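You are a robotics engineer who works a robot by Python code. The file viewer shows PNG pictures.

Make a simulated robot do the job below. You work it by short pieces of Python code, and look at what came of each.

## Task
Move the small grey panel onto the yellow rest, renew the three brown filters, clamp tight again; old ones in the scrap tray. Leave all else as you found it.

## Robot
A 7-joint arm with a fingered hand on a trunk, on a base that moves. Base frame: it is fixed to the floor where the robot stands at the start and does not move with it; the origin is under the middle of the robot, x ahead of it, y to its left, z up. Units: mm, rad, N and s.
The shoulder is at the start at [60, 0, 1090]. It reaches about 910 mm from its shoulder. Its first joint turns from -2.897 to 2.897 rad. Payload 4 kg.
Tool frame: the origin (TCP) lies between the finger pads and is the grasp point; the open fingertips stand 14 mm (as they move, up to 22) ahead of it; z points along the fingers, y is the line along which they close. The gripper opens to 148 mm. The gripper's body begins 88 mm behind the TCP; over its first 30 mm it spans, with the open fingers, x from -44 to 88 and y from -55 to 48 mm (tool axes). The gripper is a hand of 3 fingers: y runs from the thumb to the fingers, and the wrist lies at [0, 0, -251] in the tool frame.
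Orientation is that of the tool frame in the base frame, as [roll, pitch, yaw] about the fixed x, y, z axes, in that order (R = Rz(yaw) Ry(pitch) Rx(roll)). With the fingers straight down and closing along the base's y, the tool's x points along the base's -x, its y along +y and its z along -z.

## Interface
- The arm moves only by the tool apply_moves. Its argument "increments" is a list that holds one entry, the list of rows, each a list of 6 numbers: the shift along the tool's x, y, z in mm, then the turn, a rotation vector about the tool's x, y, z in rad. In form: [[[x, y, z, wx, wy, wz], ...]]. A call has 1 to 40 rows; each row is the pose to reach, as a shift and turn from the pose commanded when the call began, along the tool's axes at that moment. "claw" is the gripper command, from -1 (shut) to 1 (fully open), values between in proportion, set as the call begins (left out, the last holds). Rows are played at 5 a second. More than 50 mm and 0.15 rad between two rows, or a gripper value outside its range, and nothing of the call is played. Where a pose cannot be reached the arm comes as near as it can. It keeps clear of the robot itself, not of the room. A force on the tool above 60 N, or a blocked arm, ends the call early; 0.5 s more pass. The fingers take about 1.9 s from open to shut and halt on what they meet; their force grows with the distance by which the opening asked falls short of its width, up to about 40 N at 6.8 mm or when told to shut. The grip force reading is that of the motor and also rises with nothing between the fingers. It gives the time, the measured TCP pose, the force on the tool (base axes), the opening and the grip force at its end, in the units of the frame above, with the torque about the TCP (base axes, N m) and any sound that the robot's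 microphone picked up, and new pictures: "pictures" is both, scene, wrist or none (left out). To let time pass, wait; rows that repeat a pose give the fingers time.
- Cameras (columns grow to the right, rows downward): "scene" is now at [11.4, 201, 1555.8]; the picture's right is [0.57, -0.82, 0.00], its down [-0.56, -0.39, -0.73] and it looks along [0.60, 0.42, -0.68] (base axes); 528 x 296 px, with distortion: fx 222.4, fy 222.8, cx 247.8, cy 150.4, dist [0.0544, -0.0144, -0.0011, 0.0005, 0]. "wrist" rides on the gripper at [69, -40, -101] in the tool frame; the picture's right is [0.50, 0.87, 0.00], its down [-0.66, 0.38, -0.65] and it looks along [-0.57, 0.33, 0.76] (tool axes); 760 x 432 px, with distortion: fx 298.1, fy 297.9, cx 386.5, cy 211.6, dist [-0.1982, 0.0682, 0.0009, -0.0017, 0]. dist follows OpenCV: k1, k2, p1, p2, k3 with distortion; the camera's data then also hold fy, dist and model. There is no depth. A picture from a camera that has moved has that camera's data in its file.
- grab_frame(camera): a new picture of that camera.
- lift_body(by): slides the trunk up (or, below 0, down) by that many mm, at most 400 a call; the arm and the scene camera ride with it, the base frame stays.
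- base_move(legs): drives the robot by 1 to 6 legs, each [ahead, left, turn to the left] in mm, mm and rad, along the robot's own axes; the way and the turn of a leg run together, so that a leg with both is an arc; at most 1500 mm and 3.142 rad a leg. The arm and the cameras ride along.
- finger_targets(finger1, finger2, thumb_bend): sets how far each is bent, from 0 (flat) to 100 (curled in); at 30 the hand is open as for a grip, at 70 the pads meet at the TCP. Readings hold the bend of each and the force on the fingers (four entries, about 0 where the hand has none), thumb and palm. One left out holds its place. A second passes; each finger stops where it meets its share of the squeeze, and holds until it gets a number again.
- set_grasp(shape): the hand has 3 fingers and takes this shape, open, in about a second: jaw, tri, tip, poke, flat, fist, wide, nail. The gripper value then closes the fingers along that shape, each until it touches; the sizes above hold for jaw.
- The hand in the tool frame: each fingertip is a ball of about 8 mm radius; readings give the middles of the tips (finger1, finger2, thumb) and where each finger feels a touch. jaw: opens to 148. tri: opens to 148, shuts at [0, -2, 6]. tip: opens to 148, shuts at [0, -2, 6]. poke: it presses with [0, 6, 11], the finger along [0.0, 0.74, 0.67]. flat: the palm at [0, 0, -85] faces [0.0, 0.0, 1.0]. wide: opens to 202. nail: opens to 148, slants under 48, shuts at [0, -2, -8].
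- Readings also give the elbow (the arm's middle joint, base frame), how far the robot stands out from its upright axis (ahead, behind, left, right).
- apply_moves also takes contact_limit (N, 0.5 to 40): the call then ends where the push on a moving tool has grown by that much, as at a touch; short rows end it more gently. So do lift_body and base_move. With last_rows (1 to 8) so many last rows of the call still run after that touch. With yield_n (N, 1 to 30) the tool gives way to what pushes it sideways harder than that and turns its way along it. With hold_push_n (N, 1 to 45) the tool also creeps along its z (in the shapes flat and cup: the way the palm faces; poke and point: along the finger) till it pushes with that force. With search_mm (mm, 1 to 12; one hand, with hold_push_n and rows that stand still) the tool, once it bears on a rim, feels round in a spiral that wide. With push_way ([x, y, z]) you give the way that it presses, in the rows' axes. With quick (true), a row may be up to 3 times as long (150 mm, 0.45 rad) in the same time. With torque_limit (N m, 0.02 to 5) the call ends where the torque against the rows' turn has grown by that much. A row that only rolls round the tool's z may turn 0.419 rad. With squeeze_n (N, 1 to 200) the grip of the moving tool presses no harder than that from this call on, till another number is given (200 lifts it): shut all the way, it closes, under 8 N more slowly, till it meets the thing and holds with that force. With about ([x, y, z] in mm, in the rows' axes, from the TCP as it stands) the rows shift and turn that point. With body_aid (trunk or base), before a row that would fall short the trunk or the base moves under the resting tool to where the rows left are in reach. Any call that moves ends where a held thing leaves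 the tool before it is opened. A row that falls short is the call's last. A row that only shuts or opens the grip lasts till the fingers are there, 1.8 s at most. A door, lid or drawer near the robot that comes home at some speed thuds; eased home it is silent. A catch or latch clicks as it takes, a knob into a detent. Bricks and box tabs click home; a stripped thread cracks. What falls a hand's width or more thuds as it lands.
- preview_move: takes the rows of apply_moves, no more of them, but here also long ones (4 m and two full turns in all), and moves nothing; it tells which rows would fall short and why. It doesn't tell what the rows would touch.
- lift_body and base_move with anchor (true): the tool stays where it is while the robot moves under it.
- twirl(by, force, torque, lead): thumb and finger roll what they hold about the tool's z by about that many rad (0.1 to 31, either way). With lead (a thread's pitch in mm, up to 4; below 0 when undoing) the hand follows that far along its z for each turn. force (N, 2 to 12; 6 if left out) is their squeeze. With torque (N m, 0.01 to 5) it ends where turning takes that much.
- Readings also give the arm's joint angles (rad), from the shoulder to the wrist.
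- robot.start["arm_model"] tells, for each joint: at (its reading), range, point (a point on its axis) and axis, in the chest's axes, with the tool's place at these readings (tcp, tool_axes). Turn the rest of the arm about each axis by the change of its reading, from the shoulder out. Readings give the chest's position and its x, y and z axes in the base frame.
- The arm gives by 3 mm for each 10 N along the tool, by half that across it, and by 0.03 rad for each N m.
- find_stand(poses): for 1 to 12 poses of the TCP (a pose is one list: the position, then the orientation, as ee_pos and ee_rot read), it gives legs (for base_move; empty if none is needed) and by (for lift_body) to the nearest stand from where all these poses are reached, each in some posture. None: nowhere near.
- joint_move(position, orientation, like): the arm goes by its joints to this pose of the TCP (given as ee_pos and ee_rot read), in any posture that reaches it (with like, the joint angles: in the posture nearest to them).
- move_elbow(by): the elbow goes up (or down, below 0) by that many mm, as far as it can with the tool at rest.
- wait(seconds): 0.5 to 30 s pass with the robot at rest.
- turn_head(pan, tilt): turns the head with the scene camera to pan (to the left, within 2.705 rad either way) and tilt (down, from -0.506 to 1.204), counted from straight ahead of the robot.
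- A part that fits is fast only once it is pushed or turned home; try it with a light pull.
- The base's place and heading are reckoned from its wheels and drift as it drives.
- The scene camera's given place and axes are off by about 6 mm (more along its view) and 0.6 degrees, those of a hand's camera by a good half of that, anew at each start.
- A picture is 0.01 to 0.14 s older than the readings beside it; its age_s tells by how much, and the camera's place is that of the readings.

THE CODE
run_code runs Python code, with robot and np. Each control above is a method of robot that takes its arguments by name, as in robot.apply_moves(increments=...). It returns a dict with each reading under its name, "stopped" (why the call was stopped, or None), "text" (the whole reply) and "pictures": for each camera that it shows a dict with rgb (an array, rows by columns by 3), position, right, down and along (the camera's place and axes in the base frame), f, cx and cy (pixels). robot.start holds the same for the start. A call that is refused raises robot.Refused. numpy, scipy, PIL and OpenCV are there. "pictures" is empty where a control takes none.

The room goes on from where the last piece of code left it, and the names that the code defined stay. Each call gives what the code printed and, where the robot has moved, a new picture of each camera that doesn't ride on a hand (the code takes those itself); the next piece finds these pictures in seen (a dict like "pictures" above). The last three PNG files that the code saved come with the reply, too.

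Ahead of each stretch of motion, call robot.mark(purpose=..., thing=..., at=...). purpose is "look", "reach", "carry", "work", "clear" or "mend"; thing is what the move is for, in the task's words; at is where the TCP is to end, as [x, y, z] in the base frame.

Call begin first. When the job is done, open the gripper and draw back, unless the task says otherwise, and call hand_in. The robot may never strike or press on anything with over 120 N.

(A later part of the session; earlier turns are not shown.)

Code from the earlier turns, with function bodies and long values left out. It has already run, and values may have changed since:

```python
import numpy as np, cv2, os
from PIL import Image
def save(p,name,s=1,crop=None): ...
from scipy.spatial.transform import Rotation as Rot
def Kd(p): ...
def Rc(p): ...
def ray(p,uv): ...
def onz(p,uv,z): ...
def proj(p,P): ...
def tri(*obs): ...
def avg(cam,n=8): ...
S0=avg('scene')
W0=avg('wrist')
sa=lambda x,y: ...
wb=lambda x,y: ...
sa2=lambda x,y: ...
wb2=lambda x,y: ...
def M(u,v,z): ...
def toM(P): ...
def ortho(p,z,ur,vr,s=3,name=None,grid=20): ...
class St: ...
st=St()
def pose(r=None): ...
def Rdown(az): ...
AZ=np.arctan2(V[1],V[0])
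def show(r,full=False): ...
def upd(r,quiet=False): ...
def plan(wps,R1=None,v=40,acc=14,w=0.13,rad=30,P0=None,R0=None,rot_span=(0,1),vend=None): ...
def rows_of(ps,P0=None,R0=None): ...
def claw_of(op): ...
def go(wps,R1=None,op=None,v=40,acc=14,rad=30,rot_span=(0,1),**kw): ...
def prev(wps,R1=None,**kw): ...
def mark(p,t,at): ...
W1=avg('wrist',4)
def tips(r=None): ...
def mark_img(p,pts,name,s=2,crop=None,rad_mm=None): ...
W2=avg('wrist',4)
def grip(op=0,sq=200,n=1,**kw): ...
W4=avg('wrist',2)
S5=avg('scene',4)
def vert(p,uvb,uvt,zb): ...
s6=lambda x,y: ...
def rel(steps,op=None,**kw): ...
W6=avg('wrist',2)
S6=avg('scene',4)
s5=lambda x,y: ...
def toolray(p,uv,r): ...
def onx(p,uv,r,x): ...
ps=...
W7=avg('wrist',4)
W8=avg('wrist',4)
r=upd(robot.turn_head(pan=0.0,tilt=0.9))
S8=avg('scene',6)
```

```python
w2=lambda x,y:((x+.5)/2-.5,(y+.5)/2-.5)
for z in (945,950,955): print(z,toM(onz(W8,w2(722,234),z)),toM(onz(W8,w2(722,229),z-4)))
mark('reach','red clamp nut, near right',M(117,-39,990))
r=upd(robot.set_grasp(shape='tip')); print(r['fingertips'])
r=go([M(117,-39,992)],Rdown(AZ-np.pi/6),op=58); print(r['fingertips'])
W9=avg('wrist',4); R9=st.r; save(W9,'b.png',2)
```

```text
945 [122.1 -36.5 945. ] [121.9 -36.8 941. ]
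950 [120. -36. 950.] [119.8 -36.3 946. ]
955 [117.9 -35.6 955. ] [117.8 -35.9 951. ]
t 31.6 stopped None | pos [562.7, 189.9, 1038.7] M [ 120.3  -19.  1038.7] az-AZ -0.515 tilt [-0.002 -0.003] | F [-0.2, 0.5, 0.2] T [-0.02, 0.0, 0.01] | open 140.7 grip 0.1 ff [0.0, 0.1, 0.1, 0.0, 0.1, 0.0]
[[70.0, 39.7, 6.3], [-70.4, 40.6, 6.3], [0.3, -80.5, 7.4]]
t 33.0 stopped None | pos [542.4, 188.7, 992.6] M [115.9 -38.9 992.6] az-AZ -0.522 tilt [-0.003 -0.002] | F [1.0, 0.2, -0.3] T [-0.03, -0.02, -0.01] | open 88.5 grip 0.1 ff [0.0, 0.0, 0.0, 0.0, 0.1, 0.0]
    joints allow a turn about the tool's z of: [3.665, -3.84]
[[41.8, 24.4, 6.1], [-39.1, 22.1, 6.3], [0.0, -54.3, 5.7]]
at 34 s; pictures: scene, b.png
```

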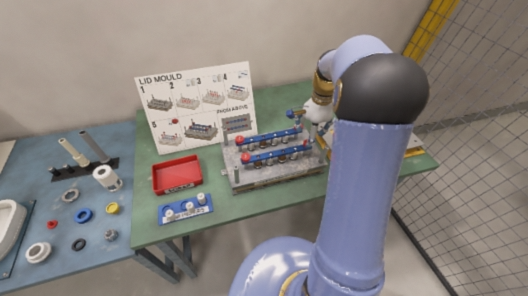

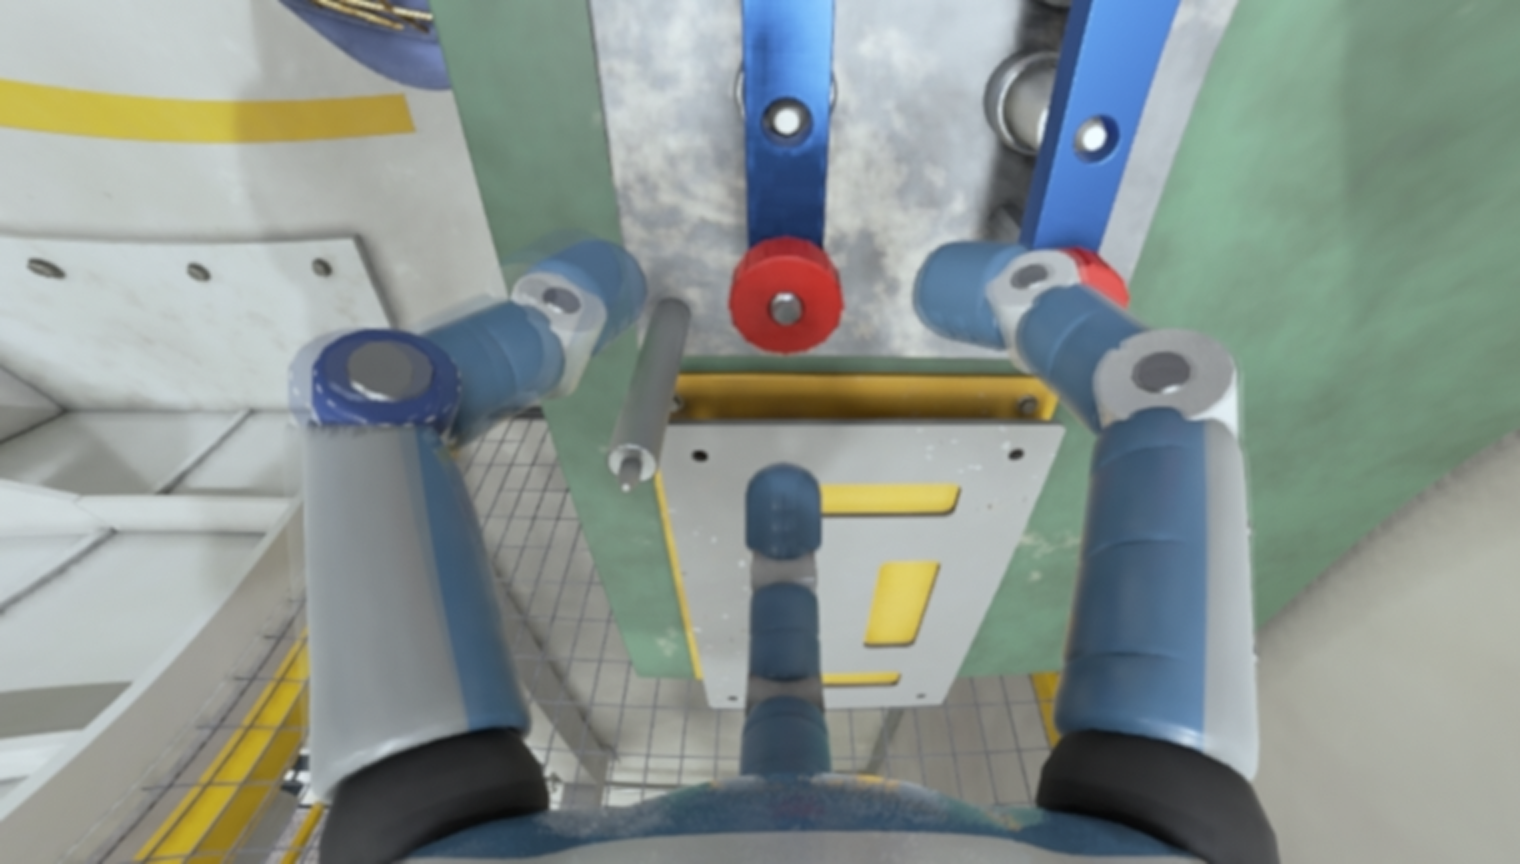

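```python
W9=avg('wrist',4)
print(W9['position'],W8['position'])
save(W8,'a.png',10,(320,20,420,150)); save(W9,'b.png',10,(345,40,445,190)); save(W9,'c.png',8,(470,20,600,190))
```

```text
[ 521.3  264.1 1093. ] [ 541.   268.1 1141. ]
at 34 s; pictures: a.png, b.png, c.png
```

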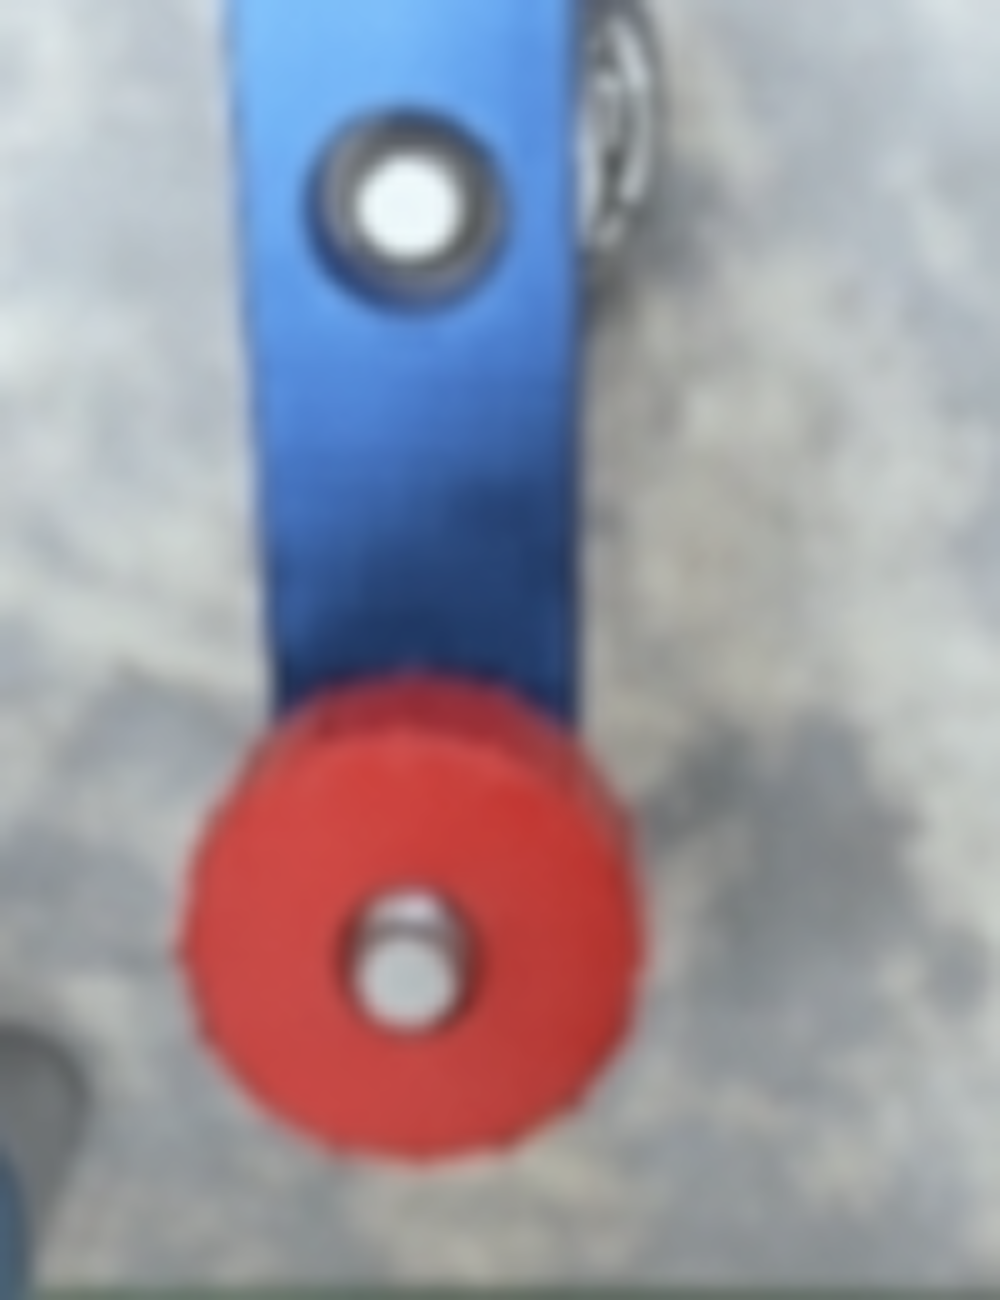

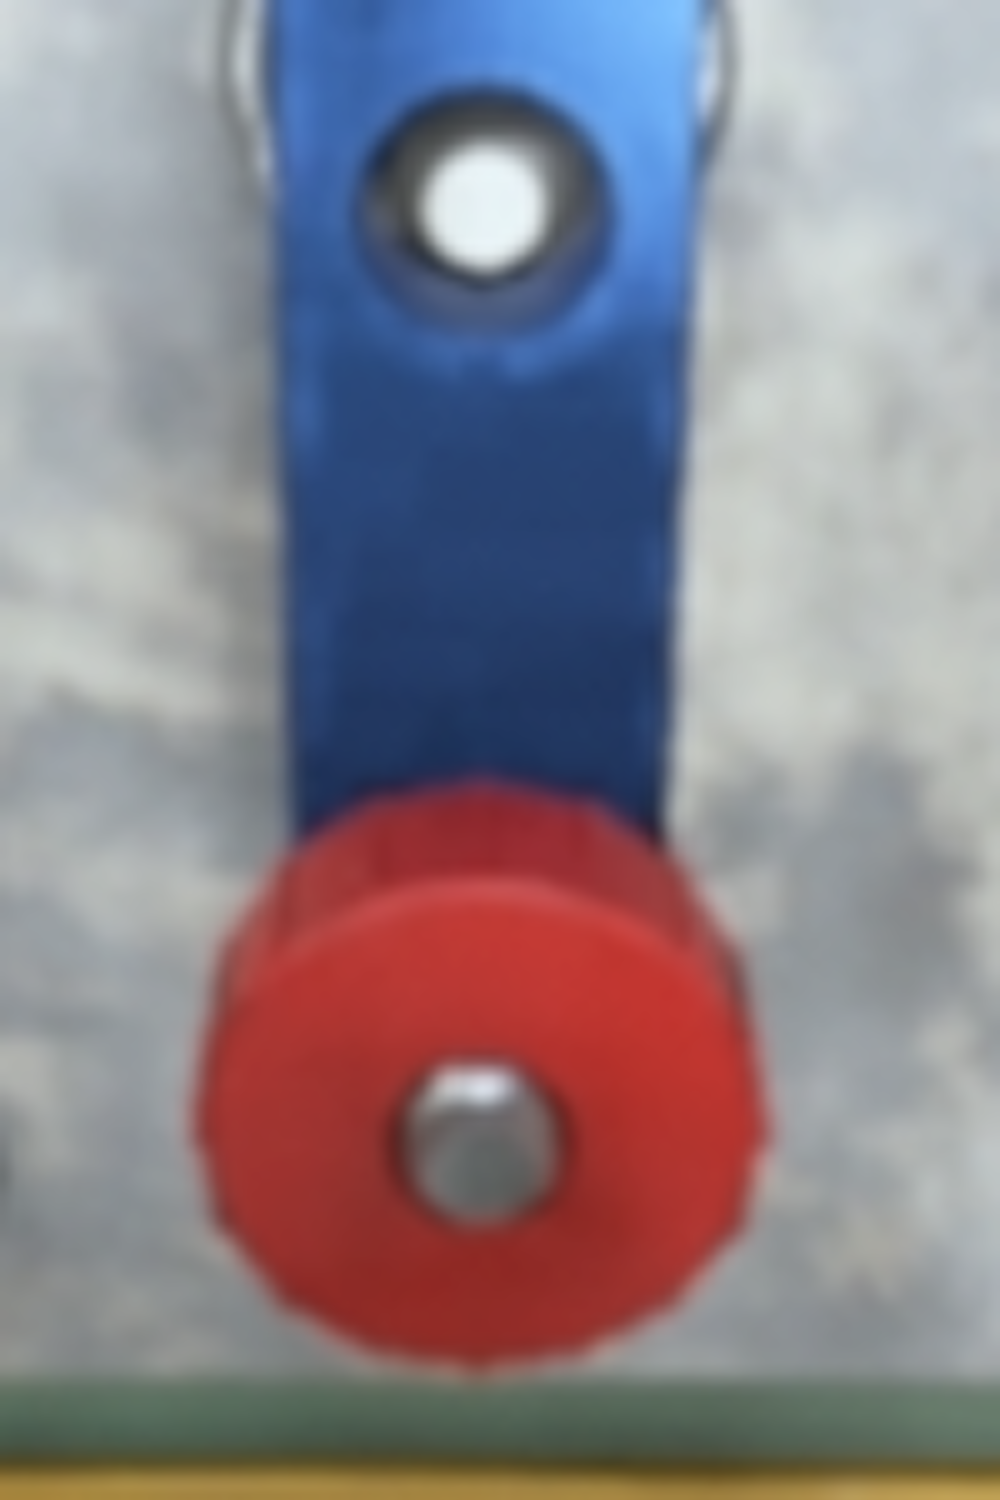

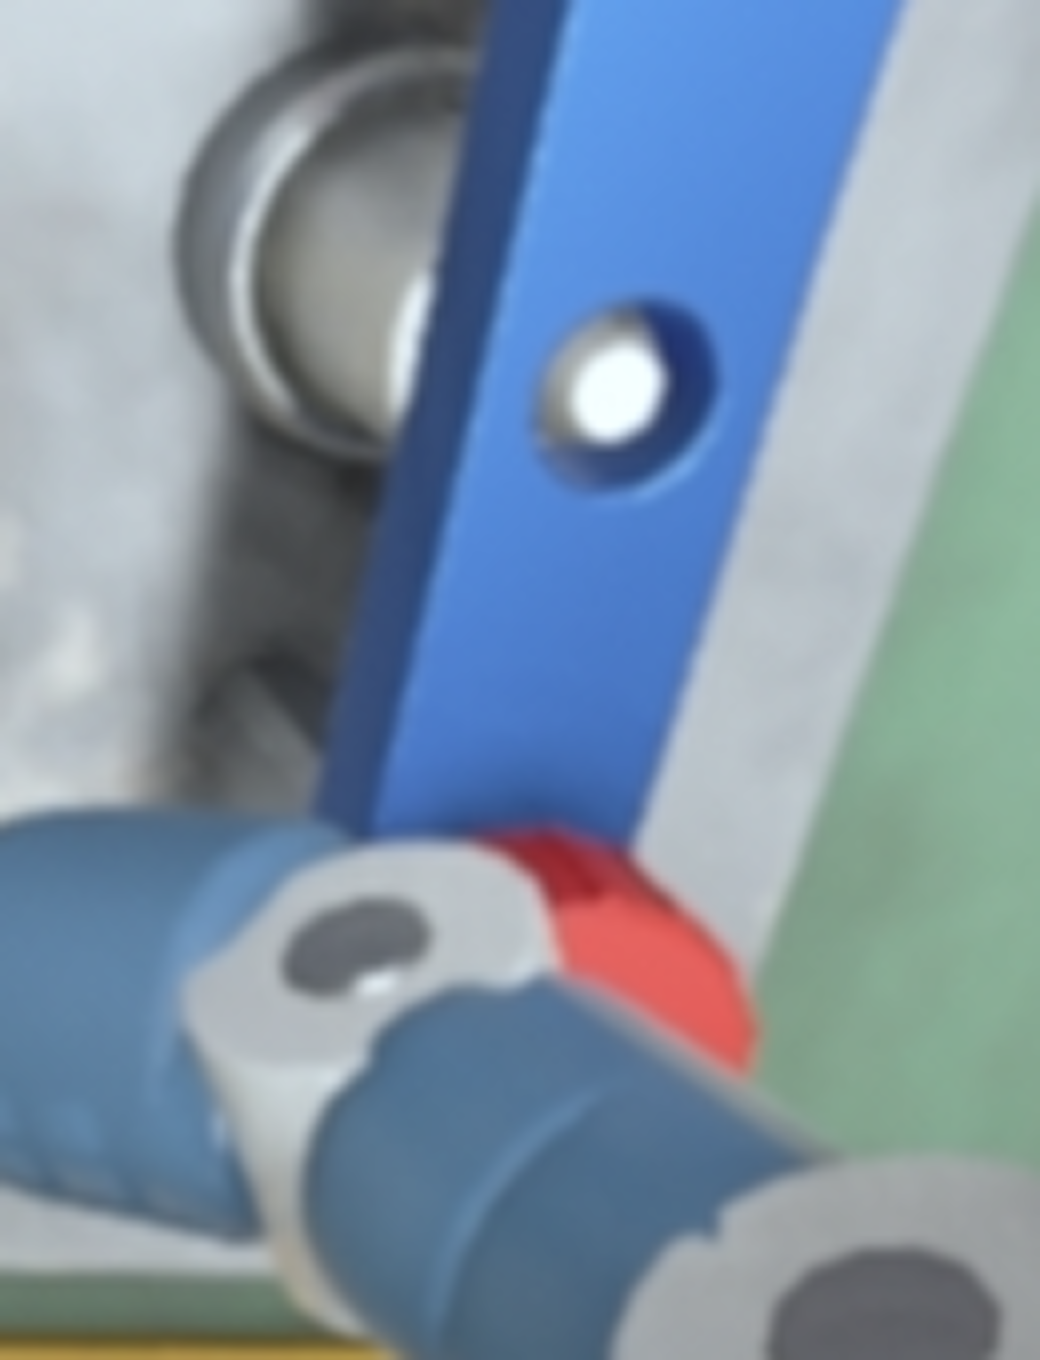

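```python
def cr(x0,y0,s): return lambda x,y:(x0+(x+.5)/s-.5,y0+(y+.5)/s-.5)
a=cr(320,20,10);b=cr(345,40,10);c=cr(470,20,8)
def T(*o): X,e=tri(*o); return toM(X),e
print('studtop',T((W8,a(408,983)),(W9,b(480,1168))))
print('nut far rim',T((W8,a(415,1163)),(W9,b(480,1369))))
print('nut near rim',T((W8,a(415,733)),(W9,b(482,880))))
print('nut near bottom',T((W8,a(418,672)),(W9,b(484,779))))
print('dot',T((W8,a(408,208)),(W9,b(484,207))))
print('hole',T((W8,a(407,210)),(W9,b(484,216))))
print('dot back',T((W8,w2(975,90)),(W9,c(618,383))))
print('panel hole N',T((W8,w2(670,397)),(W9,w2(700,455))))
print('panel hole F',T((W8,w2(960,399)),(W9,w2(1016,454))))
for z in (944,948,952):
    print(z,[toM(onz(W9,b(*q),z)) for q in [(192,1125),(770,1130),(482,880),(480,1369),(392,1143),(572,1143)]])
for z in (930,934,938):
    print(z,[toM(onz(W9,b(*q),z)) for q in [(272,216),(698,216),(355,216),(615,216),(484,779)]],[toM(onz(W9,c(*q),z)) for q in [(440,530),(740,530)]])
for z in (920,924,928): print(z,toM(onz(W9,c(385,490),z)))
```

```text
studtop (array([118.8, -36. , 954.6]), [0.0, 0.0])
nut far rim (array([132.2, -35.9, 954.2]), [0.1, 0.1])
nut near rim (array([103.3, -35.5, 951.4]), [0.6, 0.6])
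nut near bottom (array([101.7, -35.6, 942.6]), [0.2, 0.2])
dot (array([ 72.9, -35.8, 936.4]), [0.3, 0.3])
hole (array([ 72.8, -35.8, 938.4]), [0.4, 0.4])
dot back (array([ 73.2,  47.3, 933. ]), [0.3, 0.3])
panel hole N (array([258.1, -78.9, 865.1]), [0.2, 0.2])
panel hole F (array([260.3,  95.8, 861.7]), [0.5, 0.5])
944 [array([122.3, -52.2, 944. ]), array([122.5, -19.3, 944. ]), array([107.1, -35.9, 944. ]), array([139.1, -35.6, 944. ]), array([123.5, -40.8, 944. ]), array([123.4, -30.5, 944. ])]
948 [array([120. , -51.8, 948. ]), array([120.2, -19.8, 948. ]), array([105.2, -35.9, 948. ]), array([136.4, -35.7, 948. ]), array([121.2, -40.8, 948. ]), array([121.1, -30.8, 948. ])]
952 [array([117.7, -51.5, 952. ]), array([117.9, -20.3, 952. ]), array([103.4, -36. , 952. ]), array([133.7, -35.8, 952. ]), array([118.9, -40.7, 952. ]), array([118.8, -31. , 952. ])]
930 [array([ 75.1, -46.9, 930. ]), array([ 75. , -24.6, 930. ]), array([ 75.1, -42.6, 930. ]), array([ 75., -29., 930.]), array([107.2, -35.5, 930. ])] [array([ 85.4,  38.4, 930. ]), array([ 83.6,  61.4, 930. ])]
934 [array([ 74.2, -46.7, 934. ]), array([ 74.1, -25. , 934. ]), array([ 74.2, -42.5, 934. ]), array([ 74.1, -29.2, 934. ]), array([105.5, -35.6, 934. ])] [array([ 84.2,  36.5, 934. ]), array([ 82.4,  58.9, 934. ])]
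938 [array([ 73.3, -46.5, 938. ]), array([ 73.1, -25.3, 938. ]), array([ 73.3, -42.4, 938. ]), array([ 73.2, -29.5, 938. ]), array([103.8, -35.7, 938. ])] [array([ 83. ,  34.6, 938. ]), array([ 81.3,  56.4, 938. ])]
920 [ 85.6  38.1 920. ]
924 [ 84.5  36.3 924. ]
928 [ 83.4  34.6 928. ]
at 34 s; pictures: none, as the robot has not moved
```

```python
mark('reach','red clamp nut, near right',M(118,-38,952))
r=go([M(118,-38,952)],Rdown(AZ-np.pi/6),op=50,contact_limit=5)
WA=avg('wrist',2); RA=st.r
r=grip(0,8); print(r['fingertips'])
def circ(r=None):
    r=r or st.r; t=np.array(r['fingertips']); A=np.c_[2*t[:,:2],np.ones(3)]; s=np.linalg.solve(A,(t[:,:2]**2).sum(1))
    c=np.array([s[0],s[1],t[:,2].mean()]); P,R=pose(r)
    print('centre of tips: tool',c.round(1),'radius %.1f'%np.sqrt(s[2]+s[0]**2+s[1]**2),'M',toM(P+R@c)); return c
circ()
WB=avg('wrist',2); RB=st.r; save(WA,'a.png',5,(280,80,500,290)); save(WB,'b.png',5,(280,80,500,290))
```

```text
t 35.6 stopped None | pos [544.8, 189.0, 951.7] M [116.3 -36.5 951.7] az-AZ -0.526 tilt [0.005 0.005] | F [-0.2, -0.1, 0.3] T [0.01, -0.03, 0.03] | open 49.5 grip 0.1 ff [0.1, 0.0, 0.0, 0.0, 0.1, 0.1]
    joints allow a turn about the tool's z of: [3.665, -3.84]
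t 37.1 stopped None | pos [544.6, 188.9, 951.4] M [116.3 -36.7 951.4] az-AZ -0.524 tilt [0.005 0.007] | F [-1.1, 0.1, 0.4] T [0.0, 0.0, 0.01] | open 26.4 grip 6.0 ff [3.9, 3.9, 0.1, 0.0, 5.2, 0.1]
    mean force: [0.03, -0.03, 0.09]
    touch: [[9.6, 5.1, 6.3], [-16.2, 6.3, 6.2], [0.5, -14.2, 5.9]]
    joints allow a turn about the tool's z of: [3.665, -3.84]
[[14.8, 9.1, 6.4], [-20.4, 11.6, 6.0], [-0.3, -21.1, 5.4]]
centre of tips: tool [-3.6 -0.6  5.9] radius 20.8 M [119.1 -39.  945.4]
at 37 s; pictures: scene, a.png, b.png
```

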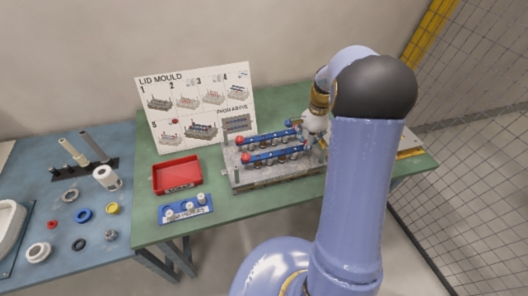

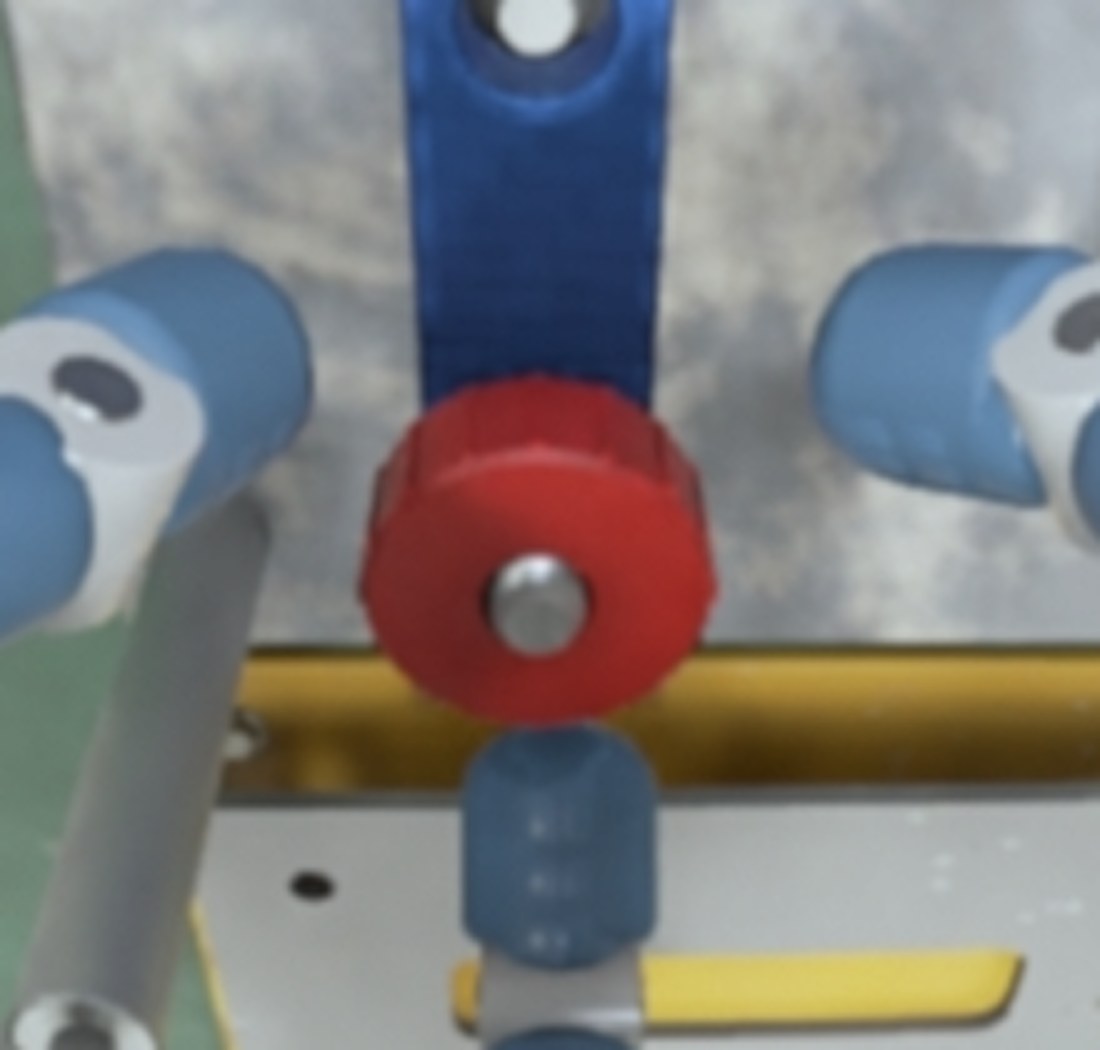

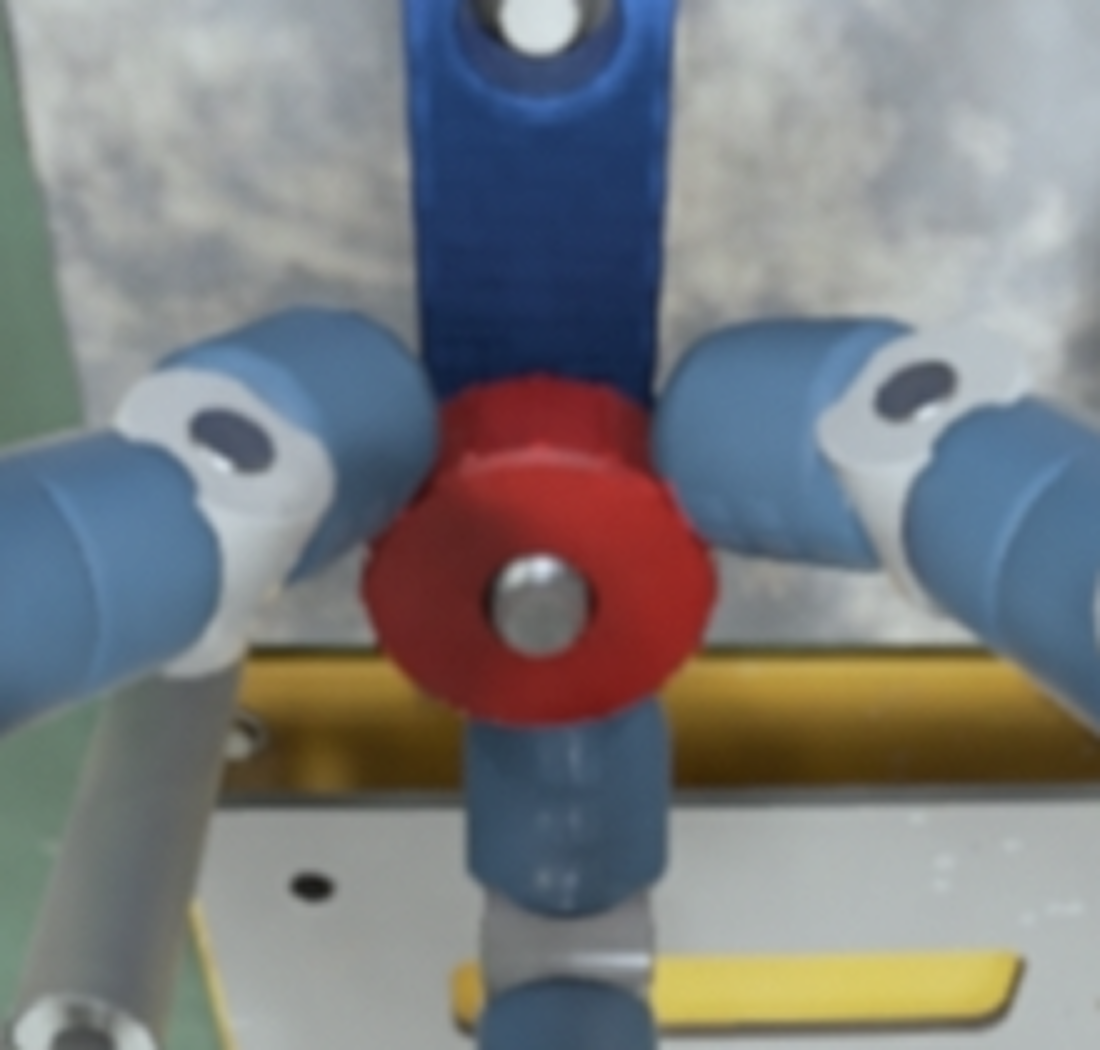

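```python
NUT={'NR':np.array([119.1,-39.0])}
mark('work','red clamp nut, near right',M(119.1,-39,952))
r=go([M(119.1,-39,951.8)],Rdown(AZ-np.pi/6),op=36)
r=upd(robot.twirl(by=-6.28,force=8,lead=-1.5)); print(r['fingertips'],r['joint angles'])
WC=avg('wrist',2); RC=st.r; save(WC,'a.png',5,(280,80,500,290))
```

```text
t 38.0 stopped None | pos [542.6, 184.2, 953.2] M [120.3 -39.9 953.2] az-AZ -0.521 tilt [-0.005 -0.002] | F [0.4, 0.6, -0.4] T [-0.02, 0.01, -0.02] | open 33.4 grip 0.0 ff [0.5, 0.1, 0.0, 0.1, 0.1, 0.0]
    touch: [[13.7, 6.9, 5.6], -, -]
    joints allow a turn about the tool's z of: [3.665, -3.84]
t 62.7 stopped None | pos [543.4, 185.1, 955.1] M [119.7 -38.9 955.1] az-AZ 2.618 tilt [-0.001 -0.006] | F [0.0, -0.2, 0.3] T [0.01, -0.02, -0.03] | open 32.2 grip 0.0 ff [0.0, 0.0, 0.0, 0.0, 0.1, 0.0]
    mean force: [0.17, -0.05, 0.13]
    fingers rolled: -6.283
    strokes: 3
[[21.0, 11.9, 5.8], [-20.6, 13.7, 6.1], [-0.4, -24.7, 6.2]] [0.6, 0.586, 0.632, 1.696, -0.408, 0.993, -2.709]
at 63 s; pictures: scene, a.png
```

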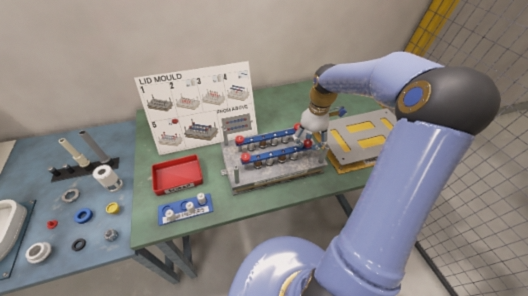

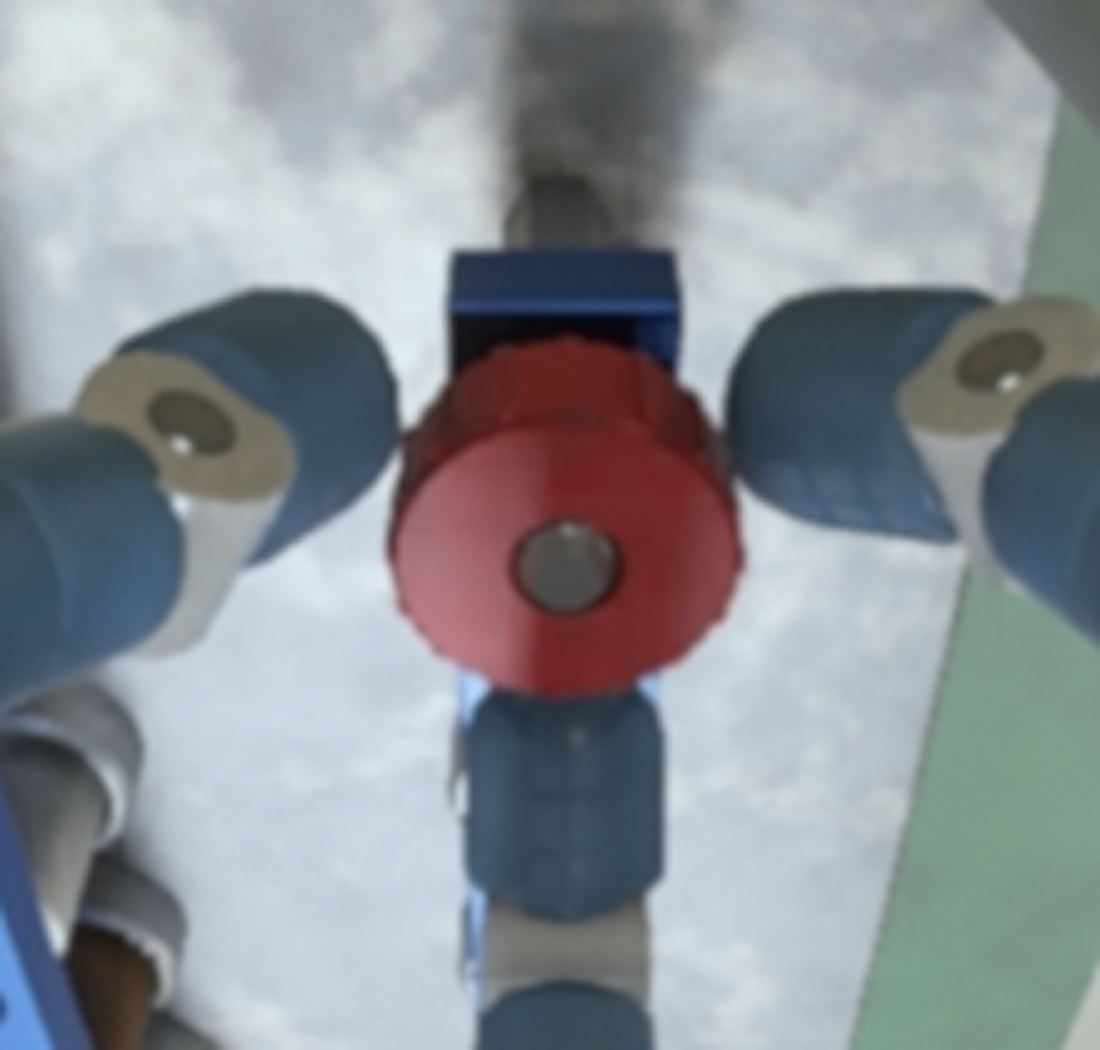

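```python
show(st.r,True)
WC=avg('wrist',4)
save(WC,'a.png',2); save(WA,'b.png',2)
```

```text
t 62.7 stopped None | pos [543.4, 185.1, 955.1] M [119.7 -38.9 955.1] az-AZ 2.618 tilt [-0.001 -0.006] | F [0.0, -0.2, 0.3] T [0.01, -0.02, -0.03] | open 32.2 grip 0.0 ff [0.0, 0.0, 0.0, 0.0, 0.1, 0.0]
    t: 62.7
    ee_pos: [543.4, 185.1, 955.1]
    ee_rot: [-3.141, -0.006, -1.819]
    contact_force: [0.0, -0.2, 0.3]
    mean force: [0.17, -0.05, 0.13]
    wrist_torque: [0.01, -0.02, -0.03]
    opening: 32.2
    grip_force: 0.0
    shape: tip
    bend: [61.0, 61.0, 61.0]
    finger forces: [0.0, 0.0, 0.0, 0.0, 0.1, 0.0]
    fingertips: [[21.0, 11.9, 5.8], [-20.6, 13.7, 6.1], [-0.4, -24.7, 6.2]]
    joint angles: [0.6, 0.586, 0.632, 1.696, -0.408, 0.993, -2.709]
    elbow: [258.2, 151.5, 1353.2]
    trunk travel left (down, up): [-525.0, 65.0]
    robot x, y, heading: [5.6, 247.8, 0.003]
    stands out: [600.0, 294.0, 329.0, 299.0]
    chest position: [10.0, 250.5, 1090.2]
    chest axes: [[1.0, 0.0046, -0.0001], [-0.0046, 1.0, 0.0], [0.0001, 0.0, 1.0]]
    head pan, tilt: [0.0, 0.901]
    fingers rolled: -6.283
    strokes: 3
at 63 s; pictures: a.png, b.png
```

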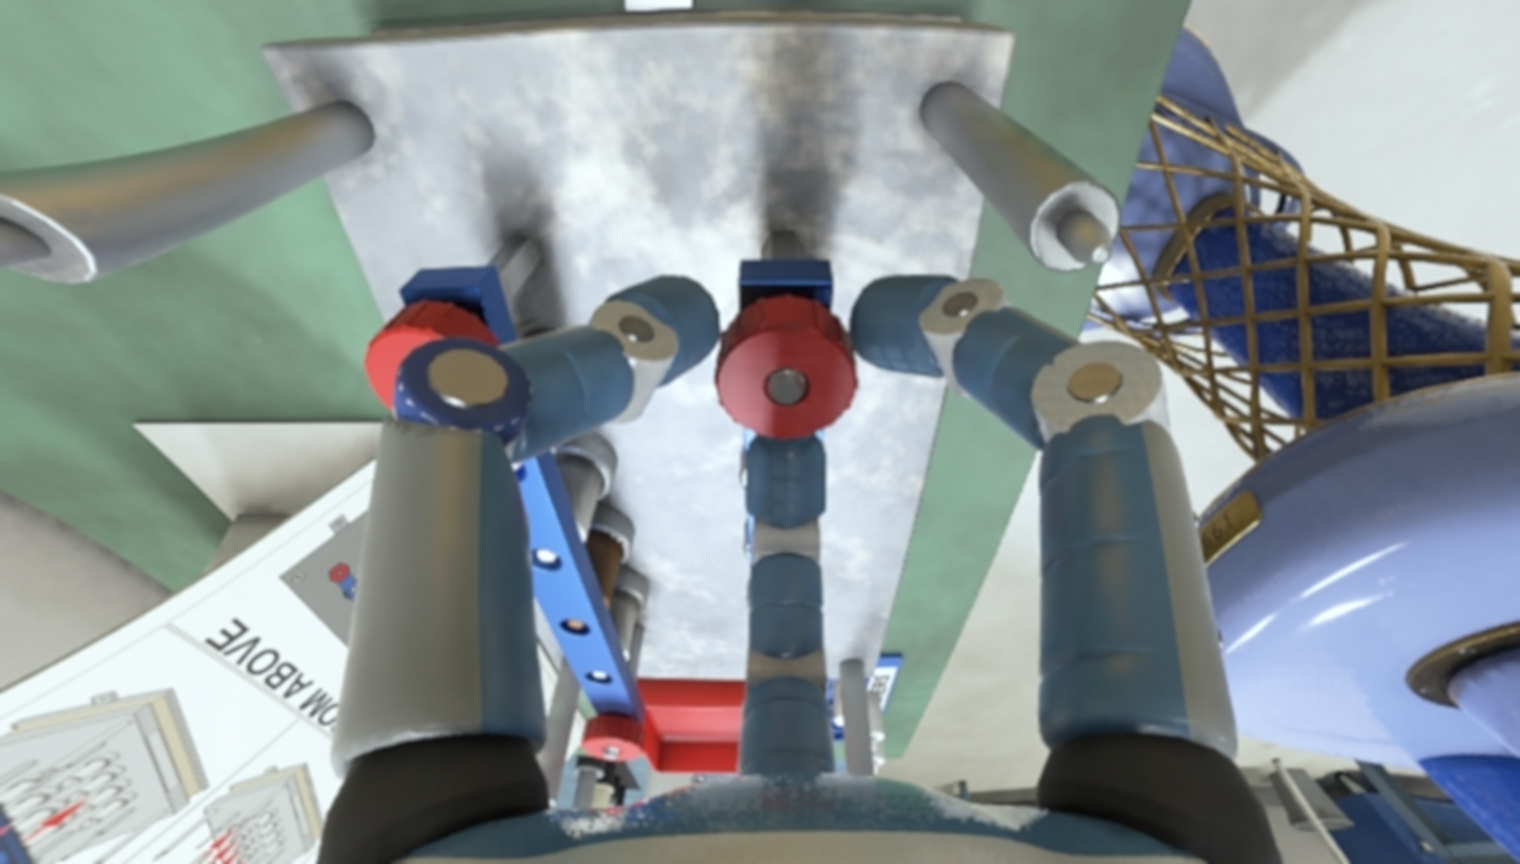

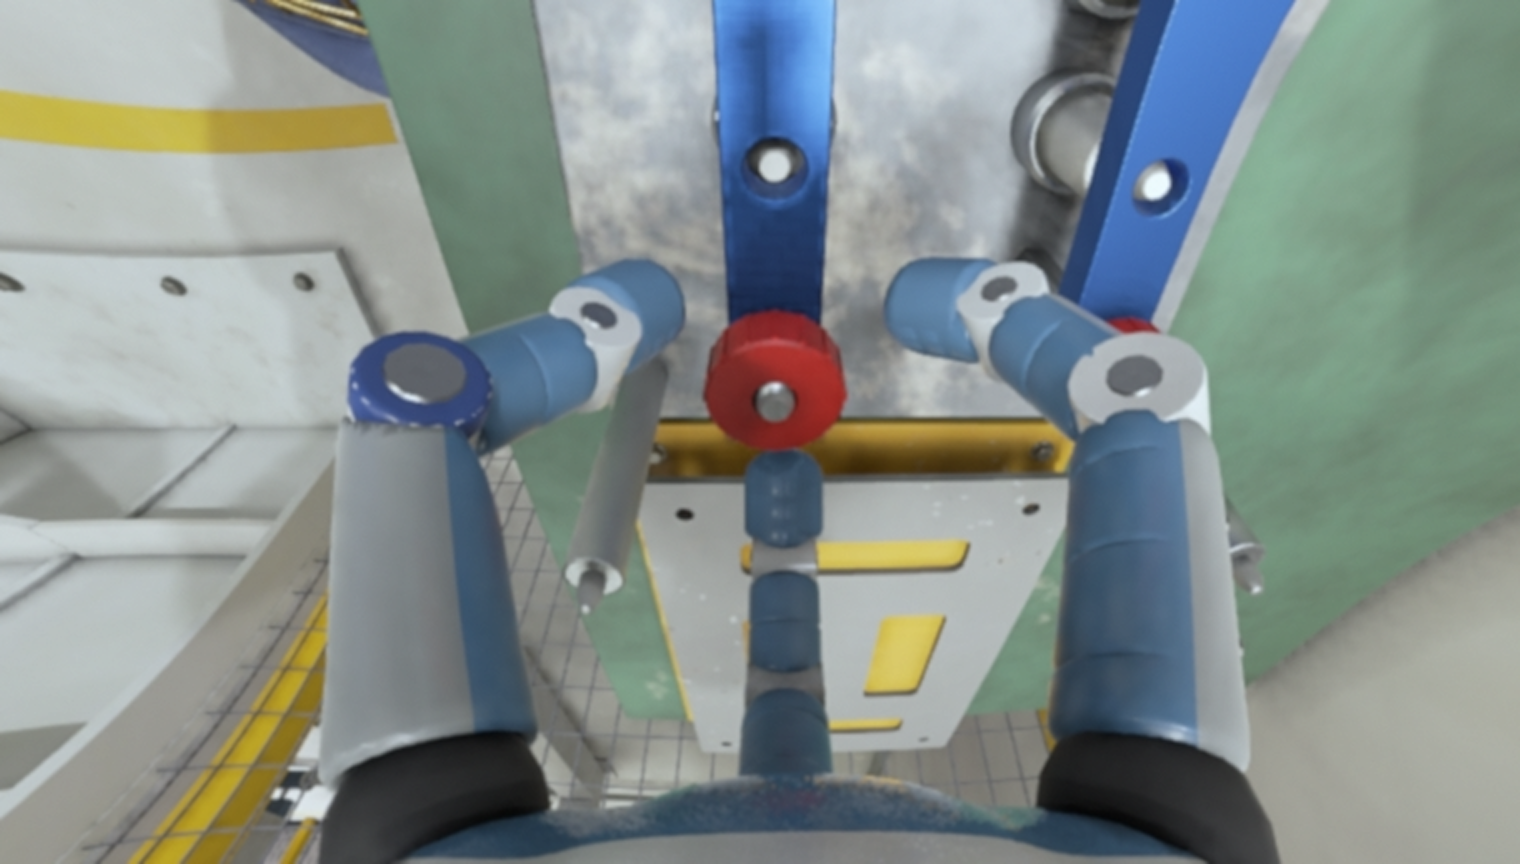

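```python
from scipy.optimize import least_squares
CAMP=np.array([69,-40,-101.])
CAL=np.zeros(6)   # shift (camera axes), turn (camera axes)
def cal(p,x=None):
    x=CAL if x is None else x
    q=dict(p); R=Rc(p); q['position']=np.array(p['position'])+R@x[:3]; R2=R@Rot.from_rotvec(x[3:]).as_matrix()
    q['right'],q['down'],q['along']=R2.T; return q
def blob(p,uv,r=4,dark=False):
    g=p['rgb'].astype(float); g=g[...,0] if not dark else 255-g.mean(2)
    uv=np.array(uv,float)
    for it in range(4):
        x0,y0=int(round(uv[0])),int(round(uv[1])); n=int(r)+1
        yy,xx=np.mgrid[y0-n:y0+n+1,x0-n:x0+n+1]; w=g[yy,xx]; m=((xx-uv[0])**2+(yy-uv[1])**2)<=r*r
        lo,hi=w[m].min(),w[m].max(); w=np.clip((w-lo)/(hi-lo)-.45,0,.3)*m
        uv=np.array([(w*xx).sum(),(w*yy).sum()])/w.sum()
    return uv
d5=cr(280,80,5)
OBS={'studNR':[(W8,a(408,983)),(W9,b(480,1168)),(WA,d5(540,613)),(WC,d5(567,570))],
 'pinNR':[(W9,w2(626,486)),(WA,w2(587,609)),(WC,w2(1100,254))],
 'shNR':[(W9,w2(632,463)),(WA,w2(594,576)),(WC,w2(1075,224))],
 'b4':[(W8,blob(W8,w2(975,90),7)),(W9,blob(W9,c(618,383),9)),(WA,blob(WA,w2(1155,184),11))],
 'f4':[(W8,blob(W8,a(408,208),7)),(W9,blob(W9,b(484,207),9)),(WA,blob(WA,w2(774,166),11))],
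 'hN':[(W8,blob(W8,w2(670,397),6,1)),(W9,blob(W9,w2(700,455),6,1)),(WA,blob(WA,w2(685,514),6,1))],
 'hF':[(W8,blob(W8,w2(960,399),6,1)),(W9,blob(W9,w2(1016,454),6,1)),(WA,blob(WA,w2(1031,509),6,1))],
 'o_f2':[(W1,blob(W1,w2(671,107),7)),(W2,blob(W2,w2(614,133),11)),(W4,blob(W4,w2(651,89),7))],
 'o_f3':[(W1,blob(W1,w2(618,223),7)),(W4,blob(W4,w2(594,215),7))],
}
PRI={'studNR':(M(119.1,-39,954.5),np.array([.7,.7,100]))}
def ba(OBS,PRI,x0=None,verbose=True):
    names=list(OBS); ims=[]
    for k in names:
        for p,uv in OBS[k]:
            if not any(p is q for q in ims): ims.append(p)
    X0=np.array([tri(*[(cal(p),uv) for p,uv in OBS[k]])[0] if len(OBS[k])>1 else PRI[k][0] for k in names])
    def res(z):
        x=z[:6]*[1,1,1,.001,.001,.001]; X=z[6:6+3*len(names)].reshape(-1,3); E=z[6+3*len(names):].reshape(-1,6)
        cs=[cal(p,x+e*[1,1,1,.001,.001,.001]) for p,e in zip(ims,E)]
        o=[z[:3]/2.5,z[3:6]/5,(E/[.25,.25,.25,.8,.8,.8]).ravel()]
        for k,P in zip(names,X):
            for p,uv in OBS[k]:
                q=cs[[p is t for t in ims].index(True)]; o.append((proj(q,P)[0]-uv)/.5)
            if k in PRI: o.append((P-PRI[k][0])/PRI[k][1])
        return np.concatenate(o)
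    s=least_squares(res,np.r_[CAL*[1,1,1,1000,1000,1000],X0.ravel(),np.zeros(6*len(ims))],loss='soft_l1')
    cov=np.linalg.inv(s.jac.T@s.jac); x=s.x[:6]*[1,1,1,.001,.001,.001]
    print('cal',s.x[:6].round(2),'sd',np.sqrt(np.diag(cov))[:6].round(2),'cost',round(s.cost,1))
    X=s.x[6:6+3*len(names)].reshape(-1,3)
    if verbose:
        for k,P in zip(names,X): print(k,toM(P),[tuple((proj(cal(p,x),P)[0]-uv).round(1).tolist()) for p,uv in OBS[k]])
    return x,dict(zip(names,X))
CAL,PTS=ba(OBS,PRI)
def fitcirc(p,uvs,z):
    Q=np.array([toM(onz(p,uv,z)) for uv in uvs]); A=np.c_[2*Q[:,:2],np.ones(len(Q))]; s=np.linalg.lstsq(A,(Q[:,:2]**2).sum(1),rcond=None)[0]
    return s[:2].round(1),round(2*float(np.sqrt(s[2]+s[0]**2+s[1]**2)),1)
for z in (950,952,954,956):
    print(z,fitcirc(cal(WA),[d5(*q) for q in [(362,585),(717,585),(540,447),(540,727)]],z),fitcirc(cal(WC),[d5(*q) for q in [(390,555),(742,560),(567,421),(565,698)]],z))
```

```text
cal [-2.89  0.65  0.48  2.07 -2.11 -1.73] sd [0.71 1.9  2.08 3.47 4.73 4.76] cost 9.6
studNR [119.6 -39.4 953.1] [(0.1, -0.4), (-0.3, -1.0), (0.6, 1.2), (0.0, -0.1)]
pinNR [162.9 -85.2 977. ] [(-0.6, 0.1), (0.3, 0.2), (-0.4, -0.0)]
shNR [163.5 -85.4 966.8] [(-0.6, -0.1), (0.7, 0.1), (-0.2, 0.0)]
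b4 [ 74.2  45.  929.8] [(-0.2, 0.5), (0.2, -1.3), (0.3, 0.7)]
f4 [ 73.9 -39.5 932.1] [(-0.1, 0.4), (-0.8, -1.2), (0.9, 0.7)]
hN [262.  -83.5 860.7] [(0.1, 0.1), (-0.3, -0.4), (0.2, 0.3)]
hF [261.1  92.3 860.2] [(-0.1, 0.2), (0.2, -0.5), (0.1, 0.3)]
o_f2 [-12.1 -41.  914.5] [(-0.7, -0.5), (-0.2, 0.2), (1.0, 0.2)]
o_f3 [ 31.2 -40.2 928.2] [(-0.3, -0.2), (0.4, 0.1)]
950 (array([119.6, -39.7]), 31.4) (array([117.3, -39.4]), 31.0)
952 (array([118.1, -39.7]), 30.8) (array([118.8, -39.3]), 30.3)
954 (array([116.5, -39.8]), 30.2) (array([120.3, -39.3]), 29.8)
956 (array([114.9, -39.8]), 29.6) (array([121.8, -39.2]), 29.2)
at 63 s; pictures: none, as the robot has not moved
```

```python
import datetime; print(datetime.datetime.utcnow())
mark('work','red clamp nut, near right',M(119.5,-39.2,960))
r=upd(robot.twirl(by=-12.56,force=8,lead=-2.5)); print(r['fingertips'],r['joint angles'])
WD=avg('wrist',2); RD=st.r; save(WD,'a.png',5,(280,80,500,290))
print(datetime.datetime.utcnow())
```

```text
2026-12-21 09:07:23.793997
t 123.5 stopped None | pos [542.3, 184.5, 958.5] M [119.9 -40.1 958.5] az-AZ 2.625 tilt [-0.007 -0.005] | F [0.2, -0.4, -0.4] T [0.0, -0.03, 0.01] | open 34.8 grip 0.0 ff [0.0, 0.0, 0.1, 0.0, 0.1, 0.1]
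    mean force: [0.17, -0.14, 0.14]
    fingers rolled: -12.566
    strokes: 5
[[22.0, 13.4, 6.2], [-21.8, 13.4, 6.6], [-0.1, -26.5, 6.2]] [0.656, 0.606, 0.714, 1.689, -0.457, 1.026, -2.681]
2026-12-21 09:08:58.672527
at 124 s; pictures: scene, a.png
```

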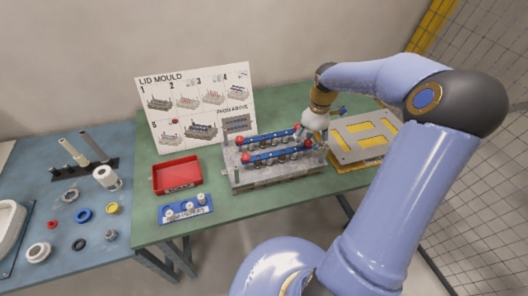

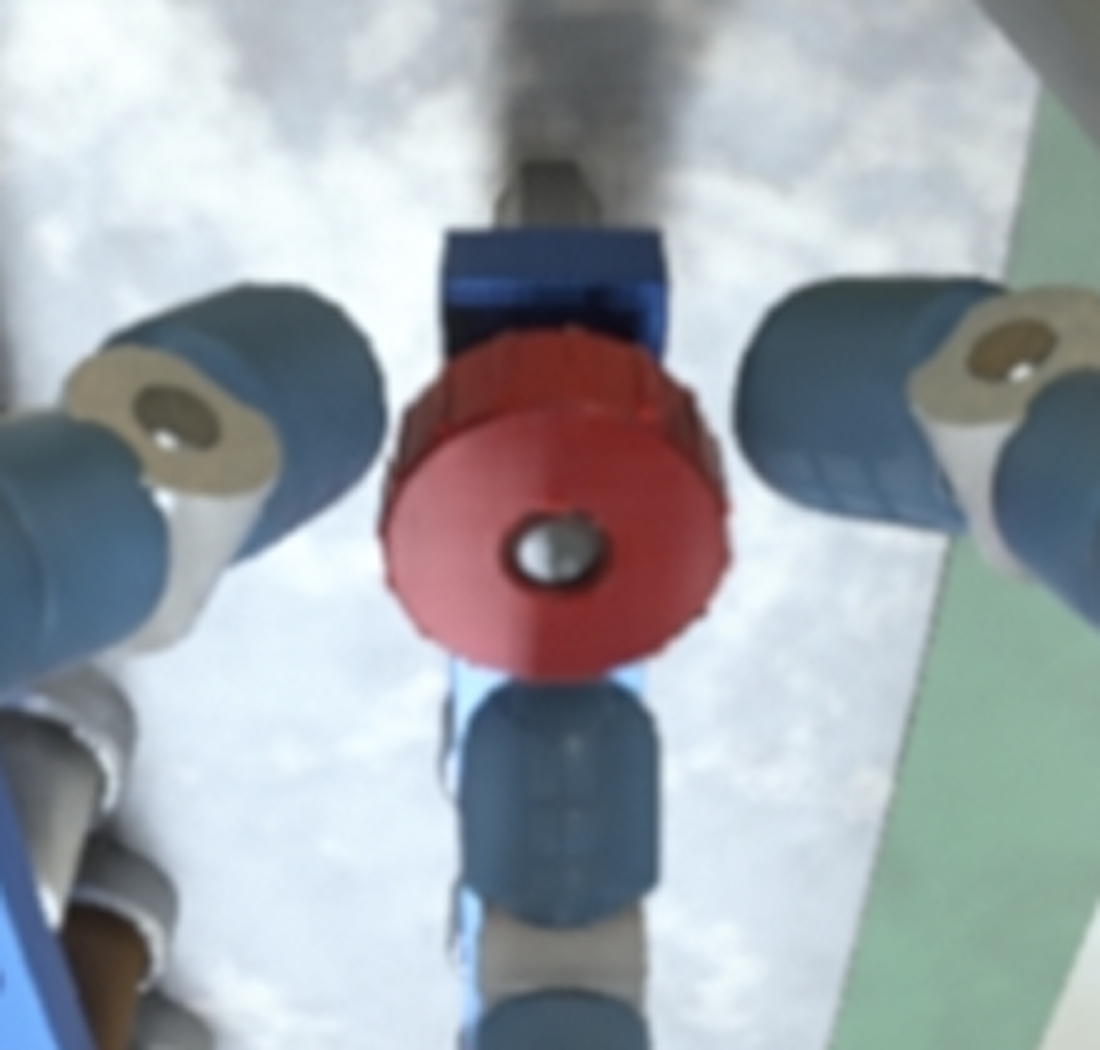

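```python
def redmask(p):
    a=p['rgb'].astype(float); return (a[...,0]-0.5*(a[...,1]+a[...,2]))/(a.sum(2)/3+20)
for z in (953,955,957,959):
    print(z,fitcirc(cal(WD),[d5(*q) for q in [(380,535),(732,545),(560,405),(555,682)]],z),toM(onz(cal(WD),d5(557,548),z)))
for W,qs in ((WC,[(450,303),(682,303),(452,252),(677,252)]),(WD,[(443,285),(668,285),(445,231),(661,231)])):
    print([toM(onz(cal(W),d5(*q),z)) for q,z in zip(qs,(936,936,926,926))])
def draw(p,curves,name=None,s=5,crop=(280,80,500,290),col=(255,255,0)):
    q=cal(p); im=cv2.resize(p['rgb'][crop[1]:crop[3],crop[0]:crop[2]],None,fx=s,fy=s,interpolation=cv2.INTER_CUBIC)
    for cv_ in curves:
        c=(proj(q,cv_)-[crop[0],crop[1]]+.5)*s-.5
        cv2.polylines(im,[(c*16).round().astype(np.int32)],False,col,1,cv2.LINE_AA,4)
    if name: Image.fromarray(im).save(name)
    return im
def ring(u,v,z,d): return [M(u+d/2*np.cos(t),v+d/2*np.sin(t),z) for t in np.linspace(0,2*np.pi,48)]
def nutc(u,v,zt,h=14): return [ring(u,v,zt,30.5),ring(u,v,zt-h,30.5),ring(u,v,zt,9.5)]
draw(WA,nutc(119.5,-39.5,950),'a.png');draw(WC,nutc(119.5,-39.5,953),'b.png');draw(WD,nutc(119.5,-39.5,956.5),'c.png');
```

```text
953 (array([118.1, -39.1]), 31.2) [118.7 -39.1 953. ]
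955 (array([119.6, -39. ]), 30.6) [120.2 -39.1 955. ]
957 (array([121.1, -39. ]), 30.0) [121.6 -39.  957. ]
959 (array([122.6, -38.9]), 29.5) [123.1 -39.  959. ]
[array([136.3, -29.1, 936. ]), array([136.4, -49.7, 936. ]), array([136.7, -28.8, 926. ]), array([136.8, -50. , 926. ])]
[array([136.1, -28.8, 936. ]), array([136.3, -49.4, 936. ]), array([137. , -28.6, 926. ]), array([137.1, -49.5, 926. ])]
at 124 s; pictures: a.png, b.png, c.png
```

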